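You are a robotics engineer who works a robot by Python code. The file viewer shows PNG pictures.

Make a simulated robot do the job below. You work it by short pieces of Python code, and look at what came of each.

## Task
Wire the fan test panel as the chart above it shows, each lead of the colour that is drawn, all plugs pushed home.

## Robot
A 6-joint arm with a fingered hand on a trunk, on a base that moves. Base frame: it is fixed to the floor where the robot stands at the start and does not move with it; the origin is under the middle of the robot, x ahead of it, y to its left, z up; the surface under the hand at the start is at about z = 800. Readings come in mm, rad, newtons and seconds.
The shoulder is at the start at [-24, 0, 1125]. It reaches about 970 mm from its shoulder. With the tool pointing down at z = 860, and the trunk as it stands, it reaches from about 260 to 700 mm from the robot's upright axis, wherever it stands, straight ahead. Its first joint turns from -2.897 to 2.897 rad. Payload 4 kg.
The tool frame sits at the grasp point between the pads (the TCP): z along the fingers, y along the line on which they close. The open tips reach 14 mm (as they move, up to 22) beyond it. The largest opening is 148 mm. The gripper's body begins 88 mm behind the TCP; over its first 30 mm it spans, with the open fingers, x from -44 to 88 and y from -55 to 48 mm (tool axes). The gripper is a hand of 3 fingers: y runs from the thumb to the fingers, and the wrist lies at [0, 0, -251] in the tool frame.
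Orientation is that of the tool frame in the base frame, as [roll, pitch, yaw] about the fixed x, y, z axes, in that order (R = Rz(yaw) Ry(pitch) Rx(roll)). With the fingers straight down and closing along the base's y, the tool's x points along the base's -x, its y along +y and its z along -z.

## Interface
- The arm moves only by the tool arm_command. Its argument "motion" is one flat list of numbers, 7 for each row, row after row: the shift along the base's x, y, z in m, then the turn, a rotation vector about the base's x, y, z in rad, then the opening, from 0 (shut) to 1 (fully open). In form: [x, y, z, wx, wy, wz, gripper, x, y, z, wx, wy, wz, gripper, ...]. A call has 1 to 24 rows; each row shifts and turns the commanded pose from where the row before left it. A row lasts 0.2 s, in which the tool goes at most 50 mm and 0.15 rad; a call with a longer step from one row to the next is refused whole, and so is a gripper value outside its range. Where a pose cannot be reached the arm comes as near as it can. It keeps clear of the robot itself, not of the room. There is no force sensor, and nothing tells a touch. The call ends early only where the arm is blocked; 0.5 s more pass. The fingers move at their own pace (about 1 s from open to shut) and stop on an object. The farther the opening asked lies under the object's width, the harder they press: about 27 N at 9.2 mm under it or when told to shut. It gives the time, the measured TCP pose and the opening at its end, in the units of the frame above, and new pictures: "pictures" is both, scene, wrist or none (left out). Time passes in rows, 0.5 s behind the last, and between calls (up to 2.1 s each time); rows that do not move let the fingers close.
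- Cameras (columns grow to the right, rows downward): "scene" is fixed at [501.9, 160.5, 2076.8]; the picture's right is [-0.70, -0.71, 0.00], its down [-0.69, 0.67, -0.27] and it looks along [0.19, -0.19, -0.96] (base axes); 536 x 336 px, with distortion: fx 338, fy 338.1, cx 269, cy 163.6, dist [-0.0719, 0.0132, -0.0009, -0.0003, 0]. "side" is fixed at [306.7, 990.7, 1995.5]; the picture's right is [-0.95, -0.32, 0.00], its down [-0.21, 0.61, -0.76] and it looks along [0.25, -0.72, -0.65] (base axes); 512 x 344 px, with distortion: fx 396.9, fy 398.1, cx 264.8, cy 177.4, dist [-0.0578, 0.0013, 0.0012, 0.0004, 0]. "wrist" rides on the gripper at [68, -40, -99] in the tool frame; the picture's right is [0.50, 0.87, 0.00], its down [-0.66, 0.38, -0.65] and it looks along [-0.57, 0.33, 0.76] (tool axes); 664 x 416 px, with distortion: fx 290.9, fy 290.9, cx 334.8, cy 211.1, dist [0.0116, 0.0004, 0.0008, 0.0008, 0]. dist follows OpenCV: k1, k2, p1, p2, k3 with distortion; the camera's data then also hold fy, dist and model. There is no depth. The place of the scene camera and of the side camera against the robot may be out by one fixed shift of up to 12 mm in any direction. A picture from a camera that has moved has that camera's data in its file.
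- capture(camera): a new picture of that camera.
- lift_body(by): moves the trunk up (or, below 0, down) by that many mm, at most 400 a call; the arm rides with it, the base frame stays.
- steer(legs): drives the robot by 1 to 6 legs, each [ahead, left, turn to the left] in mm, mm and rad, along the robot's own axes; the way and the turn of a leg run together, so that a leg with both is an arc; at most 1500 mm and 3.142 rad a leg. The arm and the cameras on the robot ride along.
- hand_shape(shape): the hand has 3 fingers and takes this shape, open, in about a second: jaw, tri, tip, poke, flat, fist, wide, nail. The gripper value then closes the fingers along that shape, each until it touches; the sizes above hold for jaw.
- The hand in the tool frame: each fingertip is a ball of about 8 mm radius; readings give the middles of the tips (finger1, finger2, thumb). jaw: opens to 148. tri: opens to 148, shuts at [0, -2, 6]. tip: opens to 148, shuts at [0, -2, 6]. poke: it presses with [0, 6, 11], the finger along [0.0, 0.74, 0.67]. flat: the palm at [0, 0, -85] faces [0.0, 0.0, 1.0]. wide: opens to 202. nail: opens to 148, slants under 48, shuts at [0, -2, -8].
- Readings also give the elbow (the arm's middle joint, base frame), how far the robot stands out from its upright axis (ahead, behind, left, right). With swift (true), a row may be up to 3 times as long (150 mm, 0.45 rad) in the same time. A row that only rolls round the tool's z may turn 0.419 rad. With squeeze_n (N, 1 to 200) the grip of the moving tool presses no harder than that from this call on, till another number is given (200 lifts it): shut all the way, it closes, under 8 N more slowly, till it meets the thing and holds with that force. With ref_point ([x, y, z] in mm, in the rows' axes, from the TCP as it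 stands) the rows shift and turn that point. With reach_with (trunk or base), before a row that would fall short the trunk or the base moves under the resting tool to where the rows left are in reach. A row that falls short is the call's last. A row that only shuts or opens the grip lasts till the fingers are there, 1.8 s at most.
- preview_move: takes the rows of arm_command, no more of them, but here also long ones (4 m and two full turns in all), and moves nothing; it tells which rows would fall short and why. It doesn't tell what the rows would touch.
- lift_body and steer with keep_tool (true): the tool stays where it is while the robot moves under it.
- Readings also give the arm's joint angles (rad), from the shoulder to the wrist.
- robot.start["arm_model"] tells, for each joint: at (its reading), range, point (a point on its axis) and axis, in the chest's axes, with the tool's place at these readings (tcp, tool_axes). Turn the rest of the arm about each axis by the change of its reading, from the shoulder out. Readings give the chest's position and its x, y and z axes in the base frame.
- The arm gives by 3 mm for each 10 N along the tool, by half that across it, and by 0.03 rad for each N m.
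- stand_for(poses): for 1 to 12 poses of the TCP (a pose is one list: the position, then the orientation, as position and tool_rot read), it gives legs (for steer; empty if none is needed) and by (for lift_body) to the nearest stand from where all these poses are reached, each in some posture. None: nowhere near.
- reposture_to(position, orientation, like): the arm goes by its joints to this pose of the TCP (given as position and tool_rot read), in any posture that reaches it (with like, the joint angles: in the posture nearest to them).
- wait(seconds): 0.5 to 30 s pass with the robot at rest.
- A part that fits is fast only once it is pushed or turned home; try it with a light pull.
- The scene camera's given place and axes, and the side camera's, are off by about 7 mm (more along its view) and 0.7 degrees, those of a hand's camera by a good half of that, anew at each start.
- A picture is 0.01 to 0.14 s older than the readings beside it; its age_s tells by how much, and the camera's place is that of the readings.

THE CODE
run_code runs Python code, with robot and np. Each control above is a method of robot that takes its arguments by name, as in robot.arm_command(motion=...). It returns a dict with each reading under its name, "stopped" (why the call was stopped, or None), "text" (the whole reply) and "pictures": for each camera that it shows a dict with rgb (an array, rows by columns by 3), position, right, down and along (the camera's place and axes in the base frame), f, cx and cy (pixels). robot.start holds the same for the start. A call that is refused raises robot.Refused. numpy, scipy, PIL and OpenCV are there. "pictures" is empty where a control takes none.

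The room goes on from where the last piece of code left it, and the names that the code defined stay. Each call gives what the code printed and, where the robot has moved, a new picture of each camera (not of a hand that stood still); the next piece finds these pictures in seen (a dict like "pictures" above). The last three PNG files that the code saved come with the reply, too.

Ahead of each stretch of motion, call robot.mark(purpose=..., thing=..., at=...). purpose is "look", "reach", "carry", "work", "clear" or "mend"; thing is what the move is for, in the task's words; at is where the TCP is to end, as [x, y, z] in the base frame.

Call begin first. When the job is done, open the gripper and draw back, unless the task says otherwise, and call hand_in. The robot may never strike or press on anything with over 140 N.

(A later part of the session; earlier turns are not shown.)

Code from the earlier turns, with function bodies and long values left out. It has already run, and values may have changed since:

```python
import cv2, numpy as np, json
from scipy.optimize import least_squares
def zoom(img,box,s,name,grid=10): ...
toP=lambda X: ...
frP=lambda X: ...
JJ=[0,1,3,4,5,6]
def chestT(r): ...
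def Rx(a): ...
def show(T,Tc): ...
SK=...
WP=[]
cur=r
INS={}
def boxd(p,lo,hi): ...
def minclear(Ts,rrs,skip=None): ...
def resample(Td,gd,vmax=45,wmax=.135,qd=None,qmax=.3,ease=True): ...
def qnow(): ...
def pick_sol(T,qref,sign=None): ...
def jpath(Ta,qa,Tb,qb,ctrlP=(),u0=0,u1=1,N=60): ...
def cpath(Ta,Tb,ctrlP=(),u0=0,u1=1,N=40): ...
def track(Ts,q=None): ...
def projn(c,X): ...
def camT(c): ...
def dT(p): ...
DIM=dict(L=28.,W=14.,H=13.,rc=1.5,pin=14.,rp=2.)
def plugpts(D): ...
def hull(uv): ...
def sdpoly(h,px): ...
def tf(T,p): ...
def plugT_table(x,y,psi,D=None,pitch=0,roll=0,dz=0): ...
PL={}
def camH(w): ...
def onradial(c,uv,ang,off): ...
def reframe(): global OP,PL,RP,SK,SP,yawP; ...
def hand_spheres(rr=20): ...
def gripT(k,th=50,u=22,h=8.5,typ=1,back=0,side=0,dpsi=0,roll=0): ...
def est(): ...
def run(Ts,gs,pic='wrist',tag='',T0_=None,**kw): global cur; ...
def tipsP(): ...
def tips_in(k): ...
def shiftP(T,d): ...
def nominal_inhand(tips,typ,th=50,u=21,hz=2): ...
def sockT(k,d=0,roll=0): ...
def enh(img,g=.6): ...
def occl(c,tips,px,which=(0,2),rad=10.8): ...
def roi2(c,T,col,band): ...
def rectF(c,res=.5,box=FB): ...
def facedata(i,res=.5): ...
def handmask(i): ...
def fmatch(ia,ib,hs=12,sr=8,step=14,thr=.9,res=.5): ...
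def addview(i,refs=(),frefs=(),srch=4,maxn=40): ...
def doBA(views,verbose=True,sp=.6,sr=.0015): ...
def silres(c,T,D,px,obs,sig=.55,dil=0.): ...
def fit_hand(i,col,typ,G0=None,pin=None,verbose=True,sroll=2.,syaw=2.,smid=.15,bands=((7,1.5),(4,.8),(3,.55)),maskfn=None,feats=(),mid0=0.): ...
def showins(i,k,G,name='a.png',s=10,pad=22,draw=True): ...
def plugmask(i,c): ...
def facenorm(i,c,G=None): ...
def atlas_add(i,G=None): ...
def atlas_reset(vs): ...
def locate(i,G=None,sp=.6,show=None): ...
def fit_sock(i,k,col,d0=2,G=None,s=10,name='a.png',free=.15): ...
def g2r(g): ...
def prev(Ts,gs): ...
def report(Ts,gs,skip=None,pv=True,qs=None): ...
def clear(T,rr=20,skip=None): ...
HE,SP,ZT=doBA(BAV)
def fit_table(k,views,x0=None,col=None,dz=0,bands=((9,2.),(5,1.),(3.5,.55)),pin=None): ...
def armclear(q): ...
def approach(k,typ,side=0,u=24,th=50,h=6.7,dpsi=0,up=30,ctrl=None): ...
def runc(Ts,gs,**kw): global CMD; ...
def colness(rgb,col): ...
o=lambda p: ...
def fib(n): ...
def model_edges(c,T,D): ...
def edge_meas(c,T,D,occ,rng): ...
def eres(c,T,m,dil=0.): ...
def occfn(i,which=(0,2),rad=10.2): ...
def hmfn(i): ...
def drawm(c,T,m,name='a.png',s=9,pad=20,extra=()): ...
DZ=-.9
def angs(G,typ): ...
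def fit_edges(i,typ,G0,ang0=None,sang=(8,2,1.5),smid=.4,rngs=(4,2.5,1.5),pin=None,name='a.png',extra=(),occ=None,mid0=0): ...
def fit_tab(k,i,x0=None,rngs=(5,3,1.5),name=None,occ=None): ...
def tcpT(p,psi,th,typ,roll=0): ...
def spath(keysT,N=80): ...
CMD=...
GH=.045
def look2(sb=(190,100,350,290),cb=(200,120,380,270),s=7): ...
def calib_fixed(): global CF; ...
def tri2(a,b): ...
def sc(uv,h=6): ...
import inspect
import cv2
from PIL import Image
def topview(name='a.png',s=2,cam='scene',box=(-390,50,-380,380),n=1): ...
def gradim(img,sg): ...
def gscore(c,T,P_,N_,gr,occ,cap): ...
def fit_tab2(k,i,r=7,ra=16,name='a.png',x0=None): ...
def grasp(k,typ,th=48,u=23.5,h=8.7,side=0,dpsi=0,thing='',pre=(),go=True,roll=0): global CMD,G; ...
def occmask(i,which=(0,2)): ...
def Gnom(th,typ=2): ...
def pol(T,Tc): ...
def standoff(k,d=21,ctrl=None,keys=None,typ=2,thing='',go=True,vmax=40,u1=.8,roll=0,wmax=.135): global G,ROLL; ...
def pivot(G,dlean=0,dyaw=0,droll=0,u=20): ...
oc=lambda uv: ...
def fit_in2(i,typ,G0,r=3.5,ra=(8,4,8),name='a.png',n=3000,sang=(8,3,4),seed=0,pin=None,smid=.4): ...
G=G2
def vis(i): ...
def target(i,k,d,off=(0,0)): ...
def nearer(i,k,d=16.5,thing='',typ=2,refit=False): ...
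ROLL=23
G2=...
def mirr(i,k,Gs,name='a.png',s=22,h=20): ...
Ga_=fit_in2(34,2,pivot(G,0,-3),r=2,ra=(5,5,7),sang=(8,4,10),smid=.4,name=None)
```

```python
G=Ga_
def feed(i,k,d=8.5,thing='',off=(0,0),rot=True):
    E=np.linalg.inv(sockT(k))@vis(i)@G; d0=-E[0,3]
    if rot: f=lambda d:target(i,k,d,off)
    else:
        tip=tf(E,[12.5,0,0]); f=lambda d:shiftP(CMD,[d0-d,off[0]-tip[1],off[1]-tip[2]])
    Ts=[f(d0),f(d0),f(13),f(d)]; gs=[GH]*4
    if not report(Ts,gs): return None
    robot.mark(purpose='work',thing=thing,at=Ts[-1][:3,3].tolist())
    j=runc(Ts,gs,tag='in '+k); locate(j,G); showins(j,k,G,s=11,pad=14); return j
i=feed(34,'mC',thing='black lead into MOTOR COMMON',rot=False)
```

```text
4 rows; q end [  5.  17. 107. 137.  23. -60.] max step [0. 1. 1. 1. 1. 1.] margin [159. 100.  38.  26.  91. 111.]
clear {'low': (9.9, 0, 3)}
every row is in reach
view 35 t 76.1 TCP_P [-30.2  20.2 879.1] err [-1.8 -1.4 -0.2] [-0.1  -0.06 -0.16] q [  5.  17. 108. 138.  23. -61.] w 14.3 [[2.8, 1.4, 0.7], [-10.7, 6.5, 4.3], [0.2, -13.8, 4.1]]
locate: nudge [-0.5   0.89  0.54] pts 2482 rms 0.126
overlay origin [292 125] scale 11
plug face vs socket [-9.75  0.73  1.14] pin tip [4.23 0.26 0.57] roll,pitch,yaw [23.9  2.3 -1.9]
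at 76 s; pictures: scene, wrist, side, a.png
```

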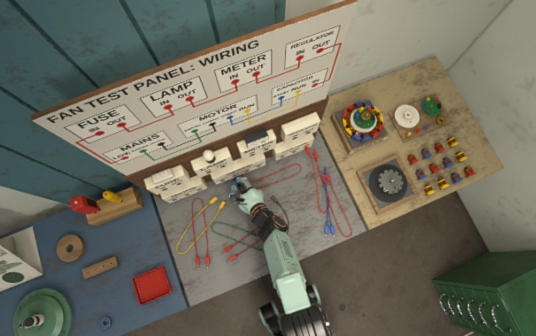

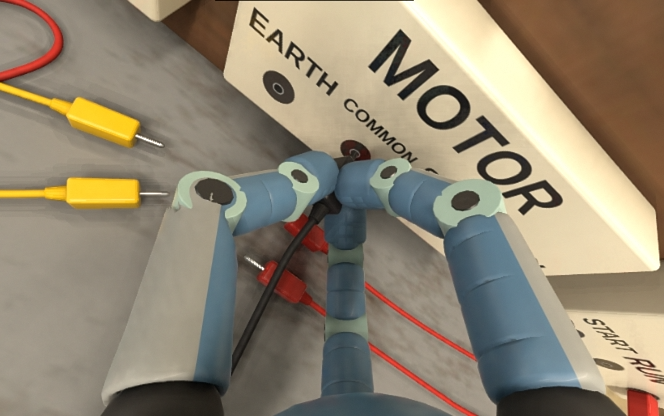

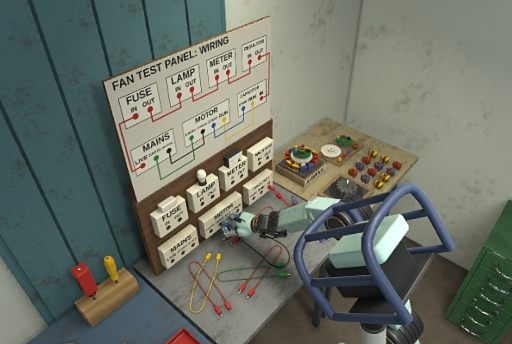

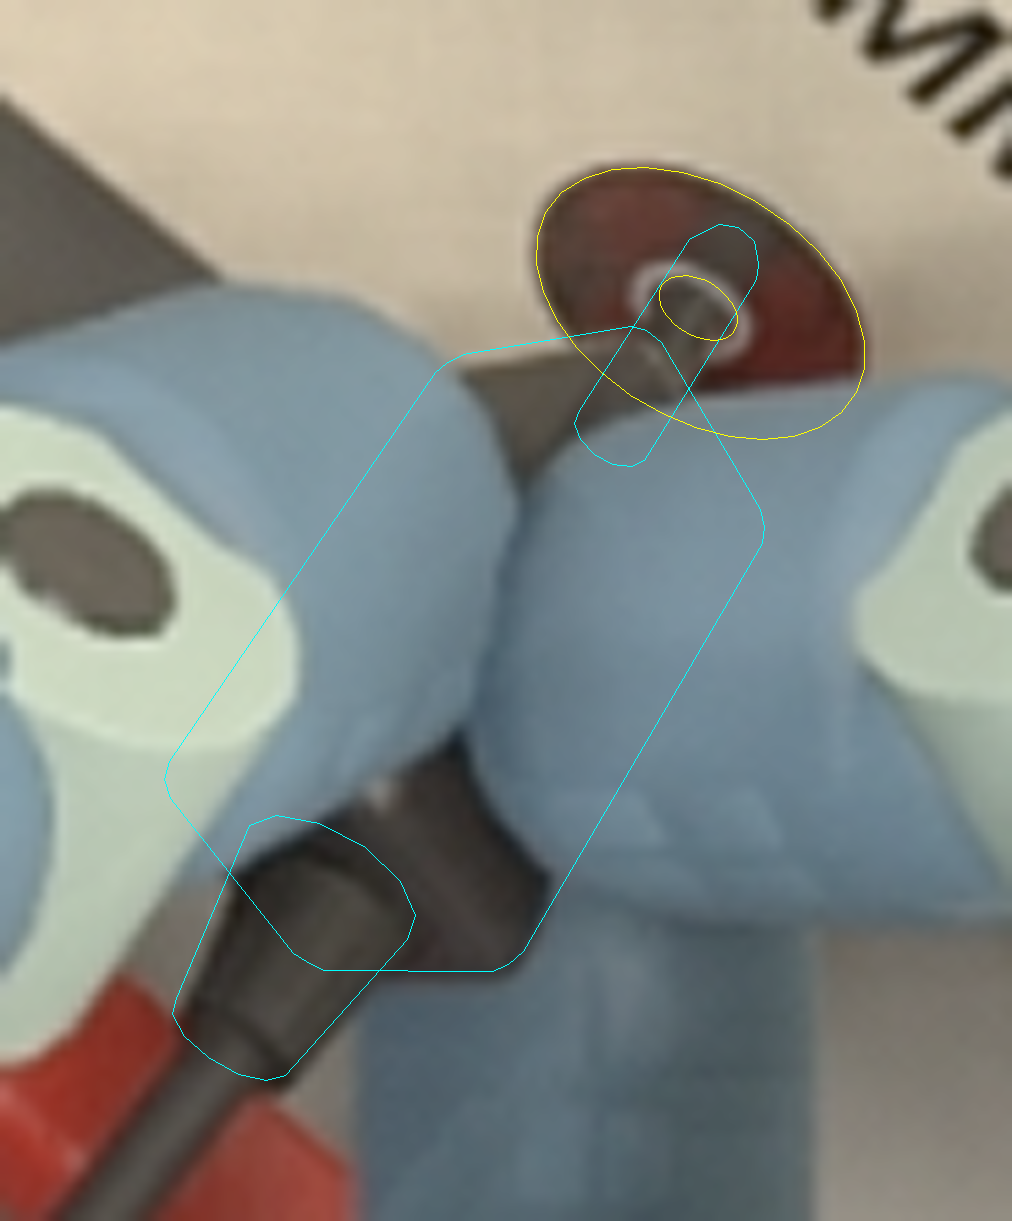

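```python
def fit_sock2(i,k,d0=0,roll=None,name='a.png',rd=5,rr=6,n=1500):
    c=WP[i]['fit']; occ=occmask(i); roll=ROLL if roll is None else roll
    mk=lambda x:sockT(k,x[0],roll)@dT([0,x[1],x[2],x[3],x[4],x[5]]); x0=np.array([d0,0,0,0,0,0.]); sd=np.array([rd*.6,.15,.15,np.radians(rr),.012,.012])
    T0=mk(x0); P_,N_,K_=model_edges(c,T0,DIM); b,p,rl=plugpts(DIM); uv=projn(c,tf(T0,P_)); hb=hull(projn(c,tf(T0,b))); hr=hull(projn(c,tf(T0,rl)))
    ok=np.where(K_==0,sdpoly(hr,uv)>1.,sdpoly(hb,uv)>1.5)&(P_[:,0]<.5); P_=P_[ok];N_=N_[ok]; rs=np.random.RandomState(0); X=x0+rs.randn(n,6)*sd
    for it,sg in enumerate((1.6,1.2,.9)):
        gr=gradim(c['rgb'],sg); S=np.array([gscore(c,mk(x),P_,N_,gr,occ,5)-.002*(((x-x0)/sd)**2).sum() for x in X]); o=np.argsort(-S)[:15]; x=X[o[0]]
        X=np.vstack([X[o],(X[o][:,None]+rs.randn(15,30,6)*sd*.25*.7**it).reshape(-1,6)])
    oc=lambda uv:occ[np.clip(uv[:,1],0,415).astype(int),np.clip(uv[:,0],0,663).astype(int)]
    for rng in (2,1.5,1.5):
        m=edge_meas(c,mk(x),DIM,oc,rng); s_=m['P'][:,0]<.5; m={a:v[s_] for a,v in m.items()}
        sl=least_squares(lambda x:np.r_[eres(c,mk(x),m),x[1]/.2,x[2]/.2,x[3]/.15,x[4]/.02,x[5]/.02],x,x_scale=[1,1,1,.03,.03,.03]); x=sl.x
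    print('plug in',k,'gap %.2f off %.2f %.2f roll %.1f pitch %.1f yaw %.1f n %d rms %.2f'%(x[0],x[1],x[2],roll+np.degrees(x[3]),*np.degrees(x[4:6]),len(m['w']),np.sqrt(np.mean(sl.fun**2))))
    a=np.linspace(0,2*np.pi,30); ring=frP(np.c_[0*a,SK[k][0]+8.4*np.cos(a),SK[k][1]+8.4*np.sin(a)])
    if name: drawm(c,mk(x),m,name,extra=[ring])
    return mk(x)
def home(i,k,over=7,back=8,thing=''):
    global G
    E=np.linalg.inv(sockT(k))@vis(i)@G; d=-E[0,3]+over
    Ts=[shiftP(CMD,[x,0,0]) for x in (d*.35,d*.7,d,d,d,d-back/2,d-back)]; gs=[GH]*len(Ts)
    if not report(Ts,gs): return None
    robot.mark(purpose='work',thing=thing,at=Ts[2][:3,3].tolist())
    j=runc(Ts,gs,tag='home '+k); locate(j,G); E=np.linalg.inv(sockT(k))@vis(j)@G; print('by the hand',np.round(E[:3,3],1)); fit_sock2(j,k); return j
i=home(35,'mC',thing='push the black plug home in MOTOR COMMON, light pull')
```

```text
7 rows; q end [  5.  18. 105. 136.  23. -58.] max step [0. 1. 2. 2. 1. 2.] margin [159.  99.  41.  27.  92. 113.]
clear {'low': (-6.9, 0, 2), 'board': (29.1, 0, 2)}
every row is in reach
view 36 t 78.0 TCP_P [-19.8  19.9 879.8] err [-0.  -1.7  0.6] [-0.12 -0.37 -0.27] q [  5.  18. 105. 138.  23. -60.] w 14.8 [[2.2, 0.7, -0.5], [-9.9, 8.0, 3.9], [0.4, -12.9, 4.5]]
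locate: nudge [-0.18  1.04  0.52] pts 2024 rms 0.137
by the hand [1.1 0.6 2. ]
plug in mC gap -0.36 off 0.13 -0.07 roll 29.9 pitch -0.3 yaw 0.1 n 17 rms 0.70
overlay origin [285 127] scale 9
at 78 s; pictures: scene, wrist, side, a.png
```

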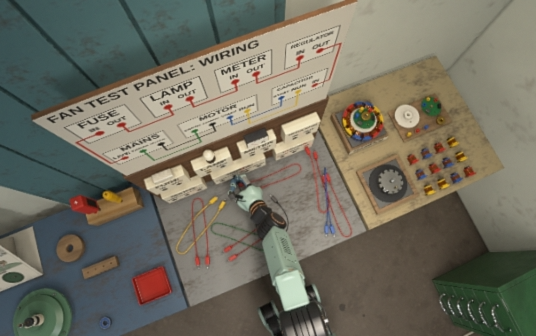

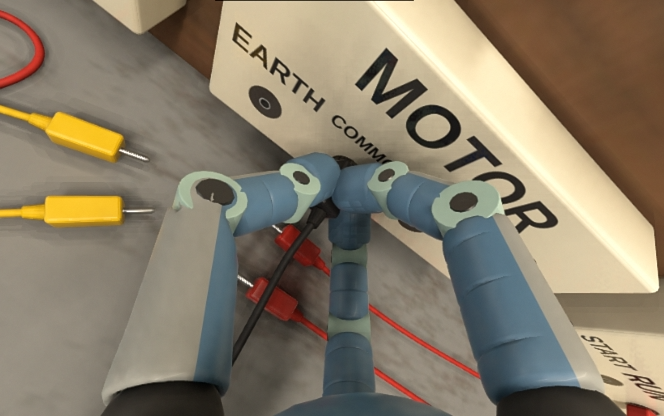

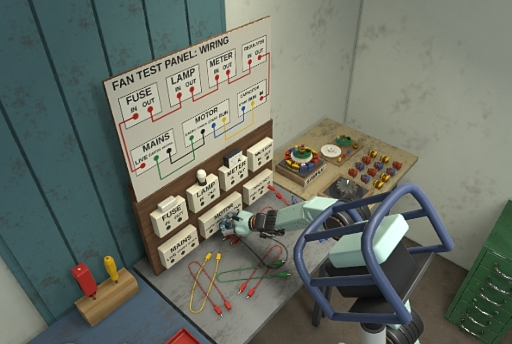

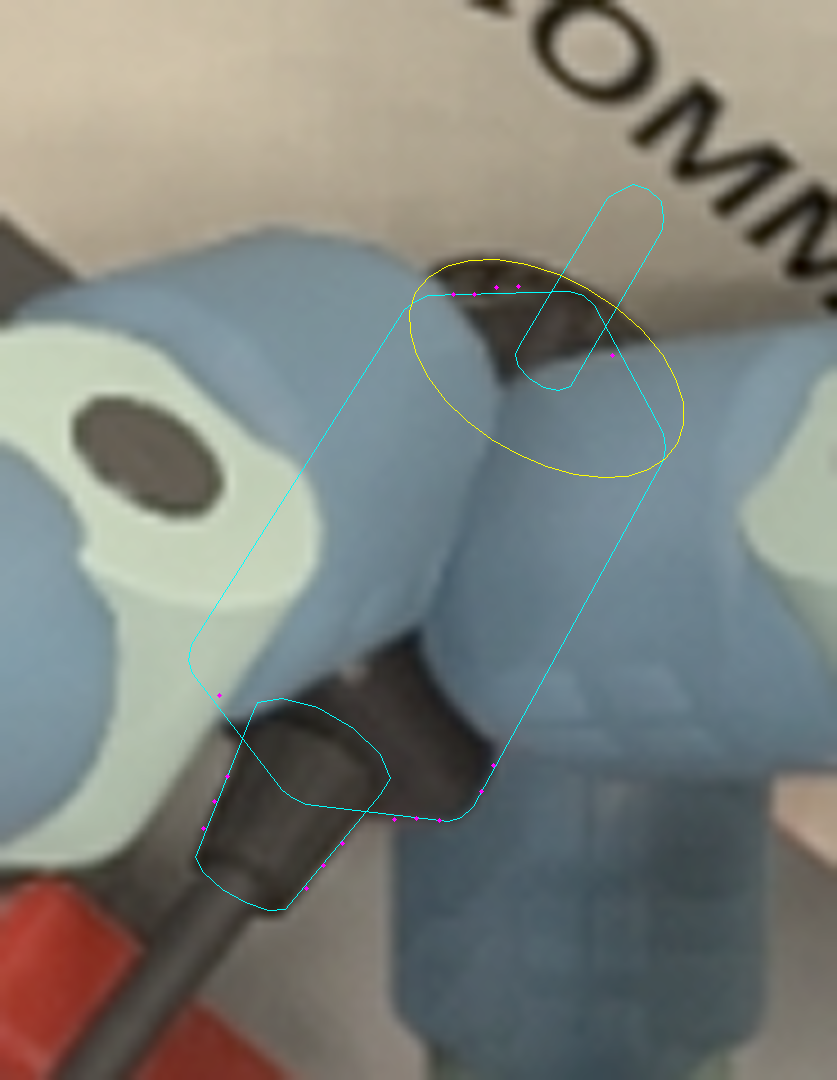

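```python
INS['mC']='K'
fit_tab2('Ya',36,r=4,ra=8,name='a.png'); fit_tab2('Yb',36,r=4,ra=8,name='b.png')
Tc=chestT(cur)
for th in (42,46):
  for dp in (0,6,12):
    T=gripT('Yb',th=th,typ=2,dpsi=dp); print(th,dp,show(T,Tc),clear(T,22))
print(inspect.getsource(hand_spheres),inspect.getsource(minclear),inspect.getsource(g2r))
```

```text
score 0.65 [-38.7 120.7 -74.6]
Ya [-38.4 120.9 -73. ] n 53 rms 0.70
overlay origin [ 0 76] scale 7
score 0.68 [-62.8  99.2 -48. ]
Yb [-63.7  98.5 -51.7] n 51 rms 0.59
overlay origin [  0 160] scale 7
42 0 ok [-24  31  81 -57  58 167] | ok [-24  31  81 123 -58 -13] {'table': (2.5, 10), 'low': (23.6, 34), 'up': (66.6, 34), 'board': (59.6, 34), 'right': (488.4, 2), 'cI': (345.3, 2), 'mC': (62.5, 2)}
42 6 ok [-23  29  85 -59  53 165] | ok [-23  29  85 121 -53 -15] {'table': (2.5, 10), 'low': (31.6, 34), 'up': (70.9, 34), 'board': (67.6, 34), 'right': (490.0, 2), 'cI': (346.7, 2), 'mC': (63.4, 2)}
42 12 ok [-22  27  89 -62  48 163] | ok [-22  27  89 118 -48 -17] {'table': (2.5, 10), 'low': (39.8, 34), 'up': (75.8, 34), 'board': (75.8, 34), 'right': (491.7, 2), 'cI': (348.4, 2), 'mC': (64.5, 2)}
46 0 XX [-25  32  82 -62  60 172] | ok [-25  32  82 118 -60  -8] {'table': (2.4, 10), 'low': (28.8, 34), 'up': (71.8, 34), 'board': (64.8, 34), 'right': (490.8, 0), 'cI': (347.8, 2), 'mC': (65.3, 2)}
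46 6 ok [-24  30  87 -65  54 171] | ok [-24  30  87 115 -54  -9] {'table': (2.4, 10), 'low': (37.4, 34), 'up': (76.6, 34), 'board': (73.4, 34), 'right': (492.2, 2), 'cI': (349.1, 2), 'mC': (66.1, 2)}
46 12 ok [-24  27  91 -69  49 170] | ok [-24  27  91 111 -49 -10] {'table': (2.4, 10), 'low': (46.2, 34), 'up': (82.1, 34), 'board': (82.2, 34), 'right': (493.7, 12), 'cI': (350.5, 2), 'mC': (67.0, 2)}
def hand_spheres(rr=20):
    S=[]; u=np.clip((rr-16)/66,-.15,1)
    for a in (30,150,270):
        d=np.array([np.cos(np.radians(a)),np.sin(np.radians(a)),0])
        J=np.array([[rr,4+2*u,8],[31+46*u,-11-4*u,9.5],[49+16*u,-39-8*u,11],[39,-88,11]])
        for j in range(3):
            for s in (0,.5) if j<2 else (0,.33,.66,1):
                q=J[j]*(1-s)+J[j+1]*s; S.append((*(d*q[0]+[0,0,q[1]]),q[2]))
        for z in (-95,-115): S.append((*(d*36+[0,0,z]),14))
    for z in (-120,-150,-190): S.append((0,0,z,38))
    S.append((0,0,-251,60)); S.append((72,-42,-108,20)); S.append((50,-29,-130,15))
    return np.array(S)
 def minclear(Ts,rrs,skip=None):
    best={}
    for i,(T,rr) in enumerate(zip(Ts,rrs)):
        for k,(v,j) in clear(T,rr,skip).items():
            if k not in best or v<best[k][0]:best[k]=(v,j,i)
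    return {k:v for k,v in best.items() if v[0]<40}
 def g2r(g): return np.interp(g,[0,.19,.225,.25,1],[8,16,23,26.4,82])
at 78 s; pictures: a.png, b.png
```

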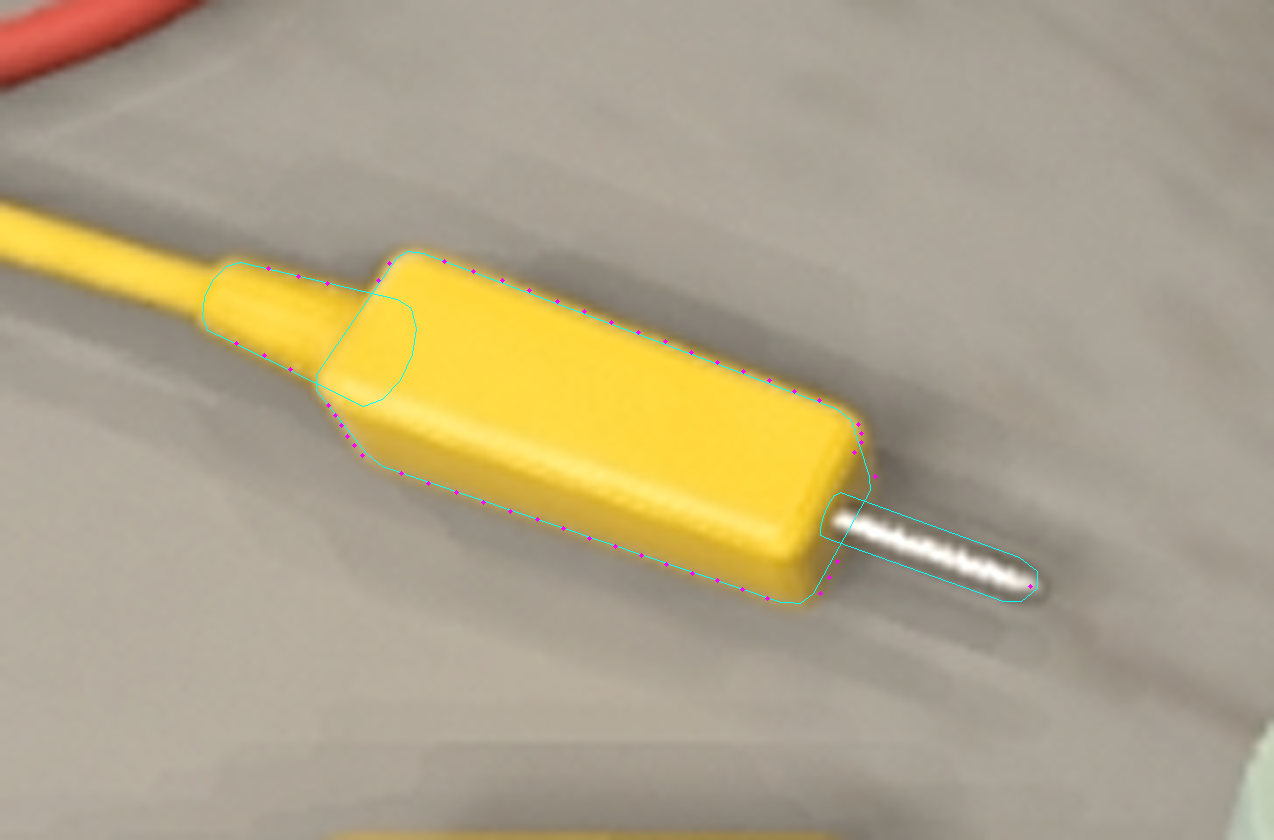

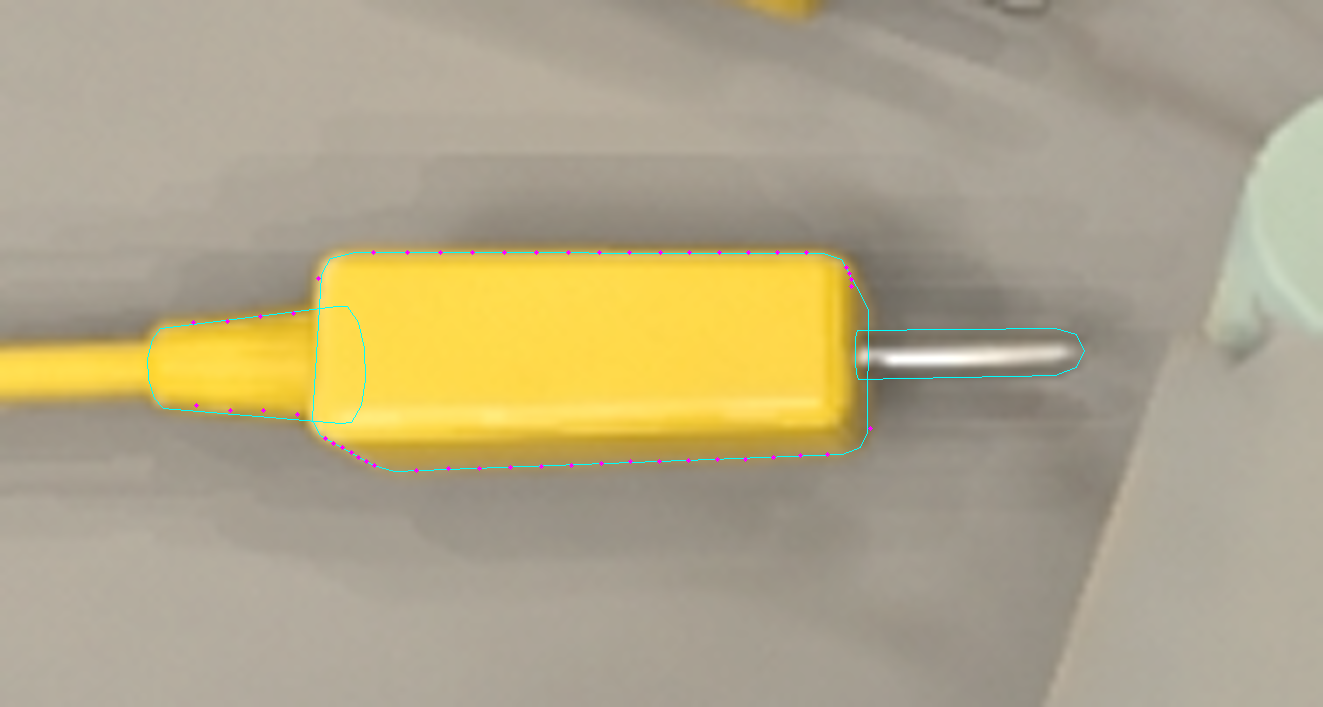

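```python
def plugclear(T,rr,k):
    S=hand_spheres(rr); p=tf(np.linalg.inv(plugT_table(*PL[k])),tf(T,S[:,:3])); d=np.minimum(boxd(p,[-27.5,-6.3,-6.3],[0,6.3,6.3]),boxd(p,[-36,-3,-3],[14,3,3]))-S[:,3]
    return round(float(d.min()),1),int(d.argmin())
for dp in (0,6,10):
    for sd in (0,-3): print(dp,sd,plugclear(gripT('Yb',th=43,u=23.5,h=7,typ=2,dpsi=dp,side=sd),23,'Ya'))
def release(up=(-22,0,22)):
    Ts=[CMD,shiftP(CMD,[-6,0,1]),shiftP(CMD,np.array([-6,0,1])+up)]; return Ts,[.15,.2,.21]
def goto(Ts0,gs0,Tg,ctrl,up=22,u0=0,u1=.85,g=.21,sign=1,vmax=45,qmax=.36,mid=None):
    """from the end of Ts0 by the wrist's joints to above Tg, then down"""
    Ta=Ts0[-1] if Ts0 else CMD; qa=track(Ts0)[-1] if Ts0 else qnow(); T1=shiftP(Tg,[0,0,up]); qb=pick_sol(T1,qa,sign)
    Td,qd=jpath(Ta,qa,T1,qb,ctrl,u0,u1)
    if mid is not None:
        pass
    Ts,_=resample(Td,np.zeros(len(Td)),vmax=vmax,qd=qd,qmax=qmax); Ts+=[shiftP(Tg,[0,0,up*.35]),Tg]
    return list(Ts0)+Ts,list(gs0)+[g]*len(Ts)
Ts0,gs0=release()
Tg=gripT('Yb',th=43,u=23.5,h=13,typ=2,dpsi=6,side=-1.5)
Ts,gs=goto(Ts0,gs0,Tg,[[-85,30,950],[-85,110,920]])
report(Ts,gs); print(np.round(np.degrees(track(Ts)[:,JJ])))
```

```text
0 0 (3.5, 22)
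0 -3 (5.3, 22)
6 0 (5.8, 21)
6 -3 (8.6, 21)
10 0 (7.3, 21)
10 -3 (10.0, 21)
20 rows; q end [-24.  29.  86. -61.  54. 167.] max step [ 4.  5.  5. 17.  3. 19.] margin [140.  89.  37.  27.  60.   5.]
clear {'table': (7.7, 10, 19), 'low': (0.9, 0, 0), 'up': (31.7, 34, 13), 'board': (36.9, 0, 0), 'mC': (-4.6, 10, 0)}
every row is in reach
[[  5.  18. 105. 136.  23. -58.]
 [  5.  17. 106. 137.  23. -59.]
 [  6.  13. 110. 135.  22. -57.]
 [  7.  11. 110. 124.  24. -45.]
 [  9.  11. 109. 107.  27. -26.]
 [  9.  11. 106.  90.  30.  -6.]
 [  9.  11. 101.  73.  33.  13.]
 [  8.  12.  96.  56.  36.  32.]
 [  5.  13.  92.  40.  38.  51.]
 [  2.  14.  87.  25.  41.  69.]
 [ -2.  15.  85.  11.  43.  85.]
 [ -6.  16.  83.  -3.  45. 100.]
 [-10.  17.  82. -15.  48. 114.]
 [-14.  18.  82. -27.  50. 128.]
 [-18.  20.  83. -39.  52. 141.]
 [-21.  22.  84. -50.  54. 154.]
 [-24.  24.  86. -59.  55. 164.]
 [-24.  27.  85. -59.  55. 164.]
 [-24.  28.  86. -60.  54. 166.]
 [-24.  29.  86. -61.  54. 167.]]
at 78 s; pictures: scene, wrist, side
```

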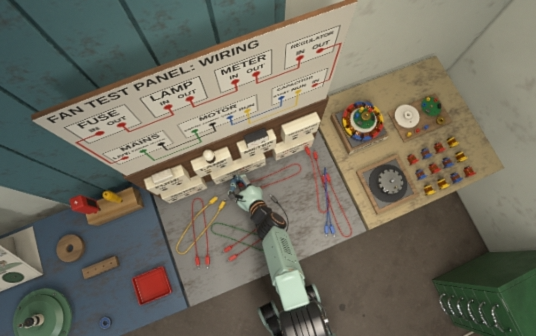

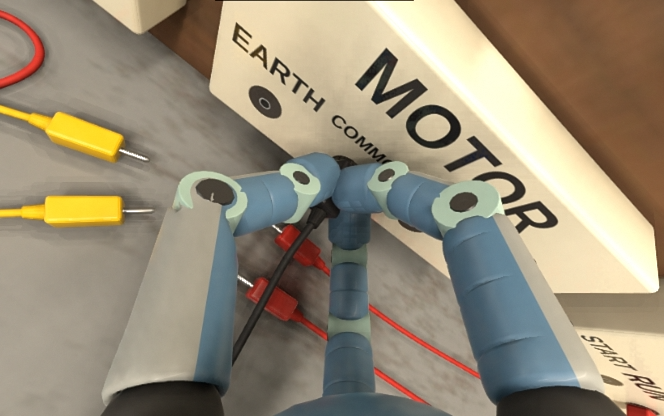

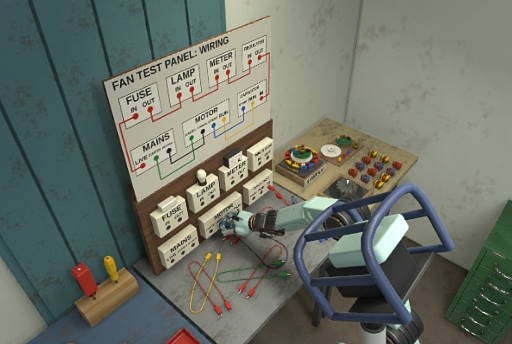

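```python
def release(up=(-20,0,26)):
    v=Rx(ROLL)@np.array(up,float); Ts=[CMD,shiftP(CMD,[-6,0,1]),shiftP(CMD,np.array([-6,0,1])+v)]; return Ts,[.15,.2,.21]
def let_and_go(Ts,gs,n0,thing0,thing1,tag='',show=True):
    """first n0 rows are the letting go"""
    global CMD
    print('after letting go',minclear(Ts[n0-1:],[23]*len(Ts)))
    if not report(Ts,gs): return None
    robot.mark(purpose='clear',thing=thing0,at=Ts[n0-1][:3,3].tolist())
    j=runc(Ts[:n0],gs[:n0],tag='let go'); 
    robot.mark(purpose='reach',thing=thing1,at=Ts[-1][:3,3].tolist())
    return j,runc(Ts[n0:],gs[n0:],tag=tag)
Ts0,gs0=release()
Ts,gs=goto(Ts0,gs0,Tg,[[-85,25,955],[-85,110,920]])
j,i=let_and_go(Ts,gs,3,'black plug in MOTOR COMMON','yellow lead, plug for CAPACITOR RUN','over Yb')
locate(j); fit_sock2(j,'mC',name='b.png'); locate(i); fit_tab2('Yb',i,r=4,ra=8); print(tips_in('Yb'))
```

```text
after letting go {'table': (6.6, 10, 16), 'low': (22.2, 0, 0), 'up': (31.8, 34, 10), 'mC': (15.8, 10, 0)}
19 rows; q end [-24.  29.  86. -61.  54. 167.] max step [ 5.  5.  5. 18.  3. 21.] margin [140.  89.  37.  27.  60.   5.]
clear {'table': (7.7, 10, 18), 'low': (0.9, 0, 0), 'up': (31.8, 34, 12), 'board': (36.9, 0, 0), 'mC': (-4.6, 10, 0)}
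every row is in reach
view 37 t 79.5 TCP_P [-46.4   9.8 904. ] err [-0.7 -1.6 -0.2] [-0.1  -0.25 -0.17] q [  7.  13. 110. 132.  23. -55.] w 30.0 [[20.0, 10.6, 5.8], [-19.9, 11.0, 5.8], [-0.3, -23.2, 5.1]]
view 38 t 83.1 TCP_P [-77.7 112.5 824.8] err [-1.1 -0.7 -1. ] [-0.29 -0.22  0.11] q [-24.  28.  87. -61.  53. 167.] w 30.3 [[20.0, 10.6, 5.8], [-19.9, 11.0, 5.8], [-0.3, -23.2, 5.1]]
locate: nudge [-0.5   1.15  0.82] pts 2926 rms 0.128
plug in mC gap -2.99 off 0.01 -0.02 roll 22.0 pitch -0.9 yaw -1.1 n 30 rms 0.70
overlay origin [279 102] scale 9
locate: nudge [0.72 0.27 0.12] pts 430 rms 0.118
score 0.57 [-62.7  96.6 -47.7]
Yb [-63.7  96.9 -51.7] n 60 rms 0.73
overlay origin [258 108] scale 7
[[ -0.5   2.4  35.9]
 [-23.1 -20.5  12.3]
 [-27.9  18.6  12.7]]
at 83 s; pictures: scene, wrist, side, b.png, a.png
```

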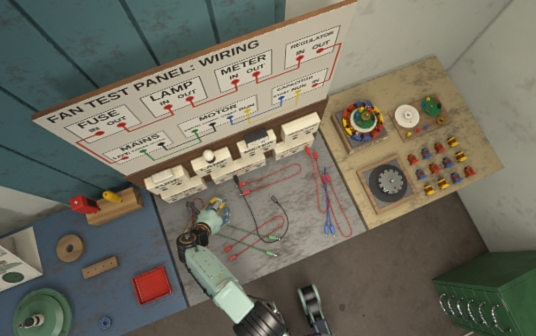

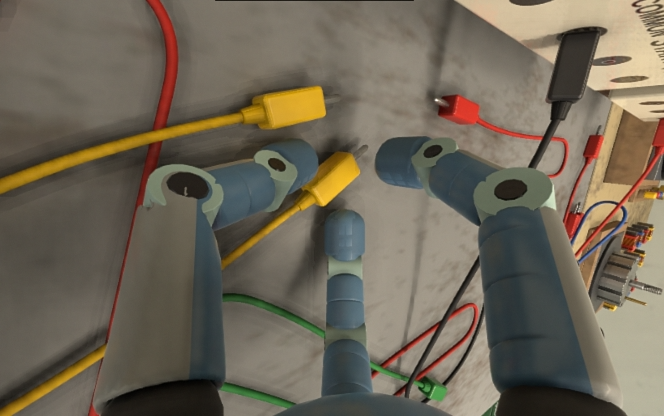

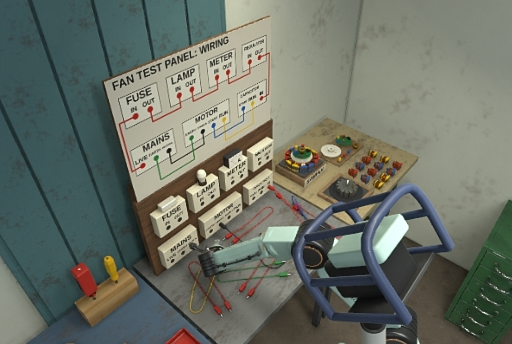

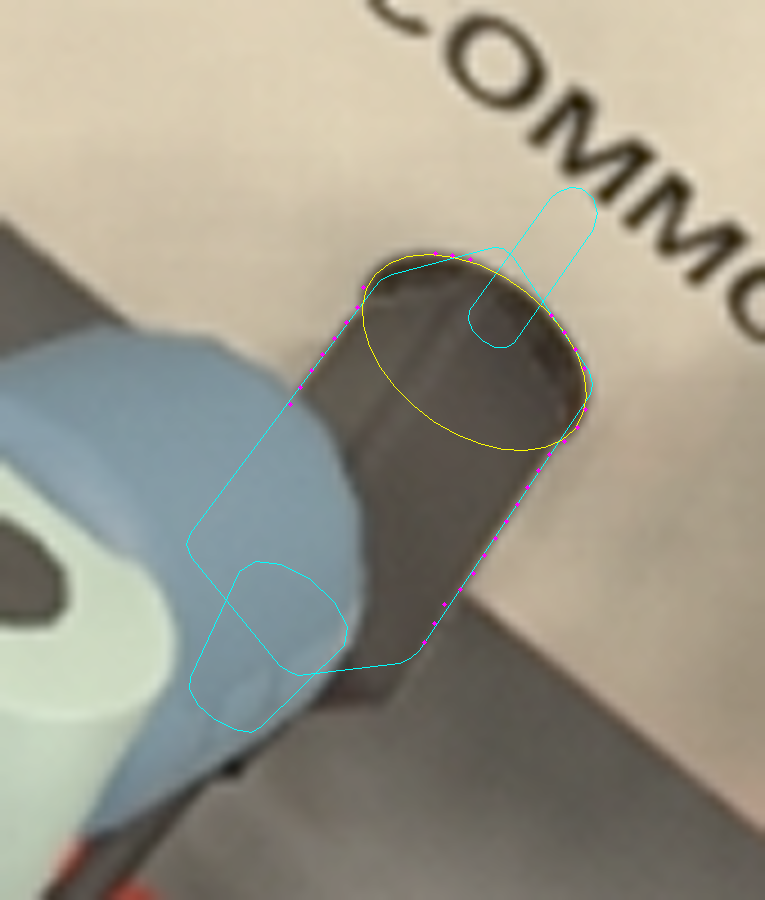

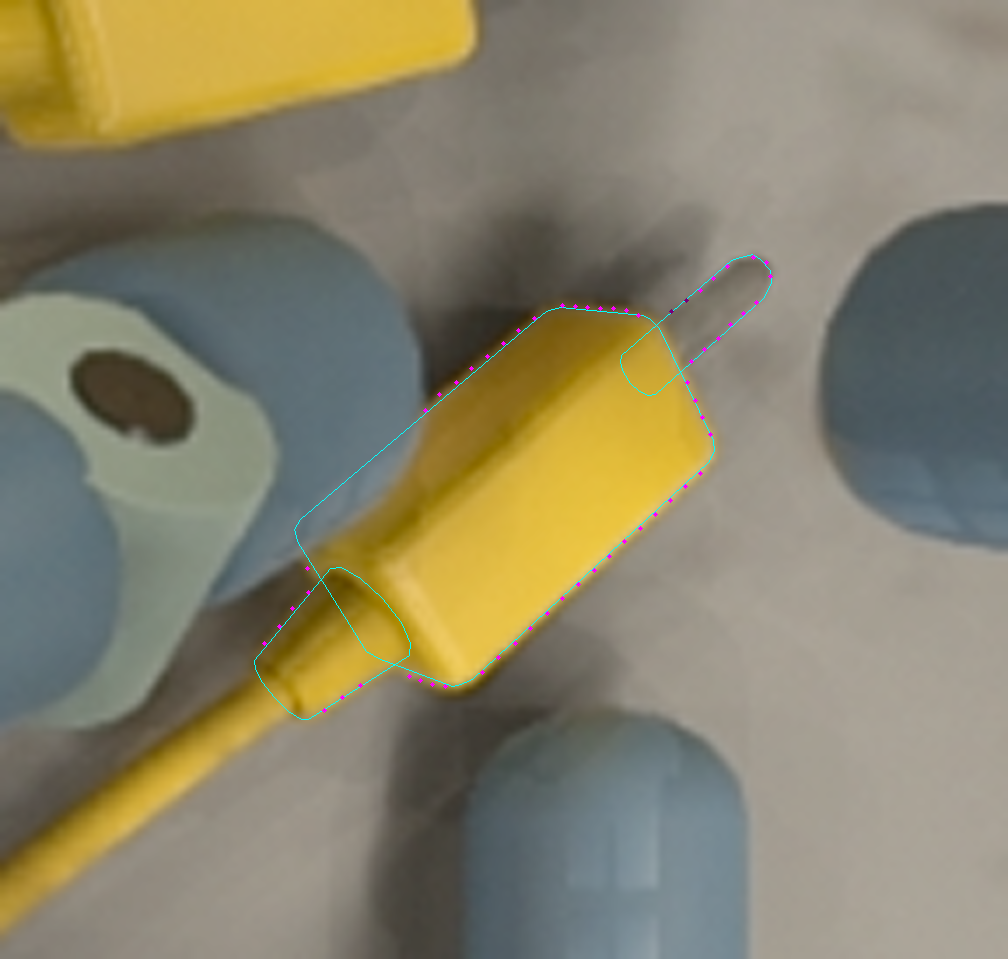

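```python
def grasp(k,typ=2,th=44,u=23.5,h=8.7,side=0,dpsi=0,thing='',pre=(),go=True,roll=0):
    global CMD,G
    T0=gripT(k,th=th,u=u,h=h,typ=typ,side=side,dpsi=dpsi,roll=roll); i0=len(WP)-1
    V=vis(i0) if 'fit' in WP[i0] else est()
    Ts=list(pre); Ta=Ts[-1] if Ts else V
    Ts+=resample(cpath(Ta,T0,N=6),np.zeros(6),vmax=12,wmax=.1,ease=False)[0]; gs=[.21]*len(Ts)
    Ts+=[shiftP(T0,[0,0,-2]),shiftP(T0,[0,0,-5]),shiftP(T0,[0,0,-5]),shiftP(T0,[0,0,-5])]; gs+=[.21,GH,GH,GH]
    Ts=[T@np.linalg.inv(V)@CMD for T in Ts]
    if not report(Ts,gs) or not go: return None
    robot.mark(purpose='reach',thing=thing,at=Ts[-1][:3,3].tolist())
    i=runc(Ts,gs,tag=k+' gripped'); print(tips_in(k))
    G=fit_in2(i,typ,np.linalg.inv(est())@plugT_table(*PL[k],dz=DZ)); return i
grasp('Yb',th=43,dpsi=4,thing='yellow lead, plug for CAPACITOR RUN')
```

```text
5 rows; q end [-24.  30.  84. -60.  55. 168.] max step [0. 1. 3. 2. 2. 1.] margin [140.  88.  63. 104.  60.   4.]
clear {'table': (1.5, 10, 2), 'low': (30.2, 34, 0)}
every row is in reach
view 39 t 84.5 TCP_P [-75.1 112.  819.2] err [-0.  -0.7  1.7] [-0.5  -0.4   0.17] q [-24.  30.  85. -61.  55. 168.] w 15.9 [[4.0, 1.8, 0.2], [-10.8, 7.7, 5.0], [0.6, -12.3, 3.8]]
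[[-15.7   1.1  21.7]
 [-18.7 -11.6  11.5]
 [-21.2  11.3  12.3]]
score 0.52 [46.8 -0.3 -1.4]
in hand: lean,roll,yaw [48.5  3.1 -0.8] tips in plug [[-15.4, 0.8, 14.1], [-18.5, -11.1, 2.9], [-19.1, 11.9, 4.8]] pin tip [11.14  7.21 31.55] n 35 rms 0.55
overlay origin [283 125] scale 9
at 85 s; pictures: scene, wrist, side, a.png
```

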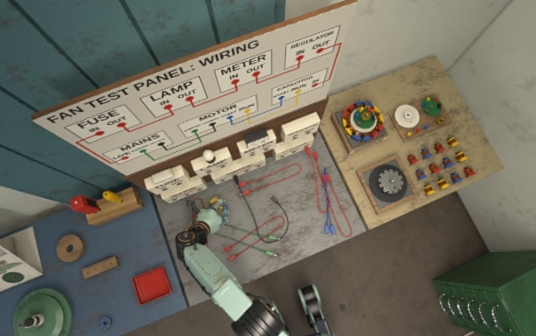

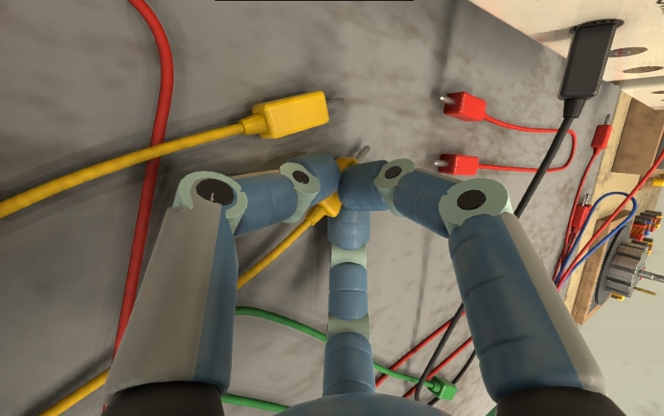

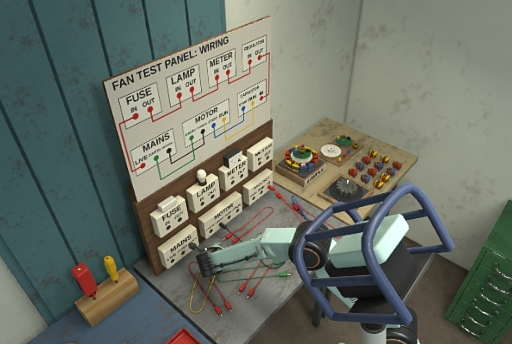

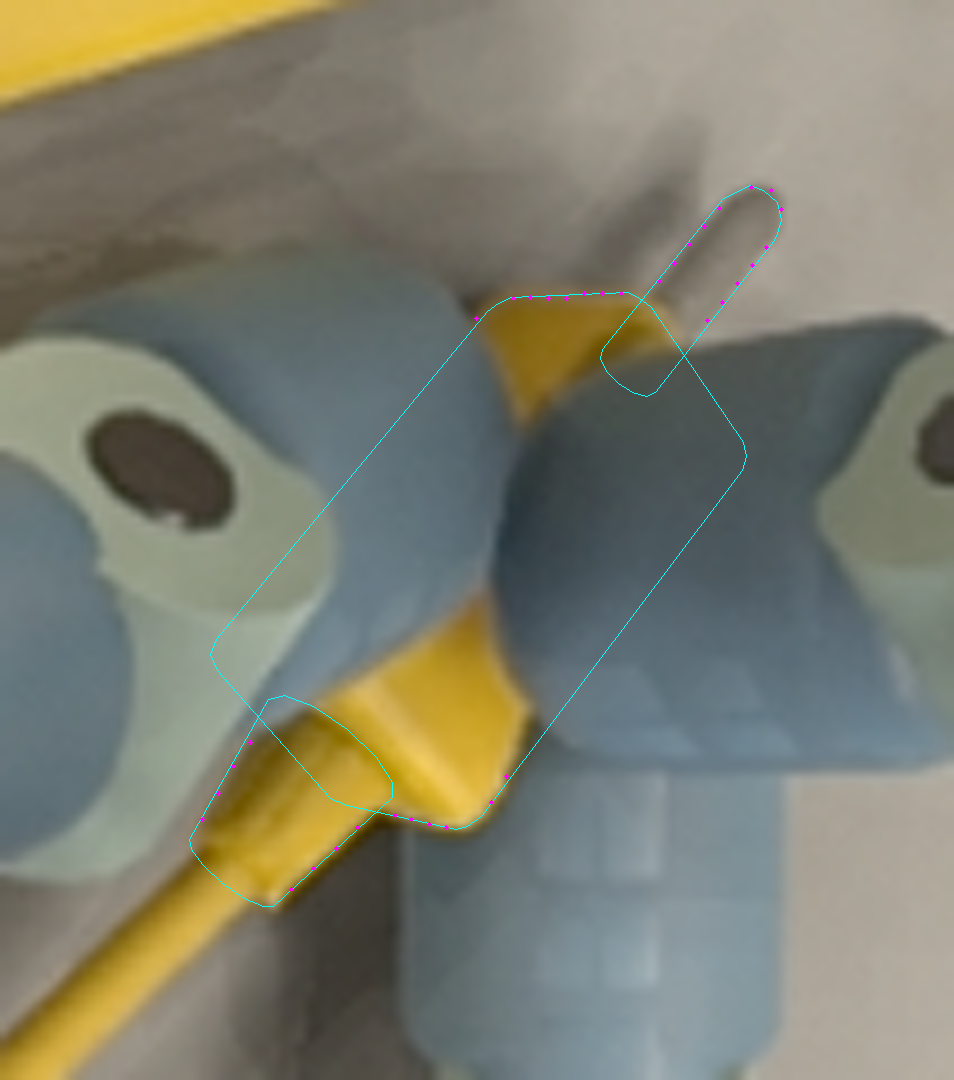

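```python
keys=[CMD,shiftP(CMD,[-3,-8,35]),tcpT([-120,55,1030],-35,52,2),tcpT([-115,85,1220],-20,65,2),tcpT([-110,95,1370],-10,78,2)]
Td=spath(keys); Ts,_=resample(Td,np.zeros(len(Td)),vmax=42,qd=track(Td)); gs=[GH]*len(Ts)
if report(Ts,gs):
    robot.mark(purpose='carry',thing='yellow lead: lift it clear of the other leads',at=Ts[-1][:3,3].tolist())
    i=runc(Ts,gs,tag='yellow high'); zoom(robot.capture(camera='side')['pictures']['side']['rgb'],(140,80,340,330),5,'a.png'); topview('b.png')
```

```text
15 rows; q end [-26.  -7.  70. -58.  43. 111.] max step [1. 5. 4. 3. 2. 5.] margin [138.  77.  50. 100.  58.   7.]
clear {'table': (25.1, 10, 0), 'low': (34.1, 34, 0)}
every row is in reach
view 40 t 88.1 TCP_P [-111.7   94.  1370.7] err [-1.7 -1.   0.7] [-0.27 -0.05 -0.04] q [-26.  -8.  70. -59.  43. 111.] w 15.6 [[3.1, 1.3, 1.1], [-11.3, 7.5, 5.3], [-0.2, -13.1, 3.8]]
at 90 s; pictures: scene, wrist, side, a.png, b.png
```

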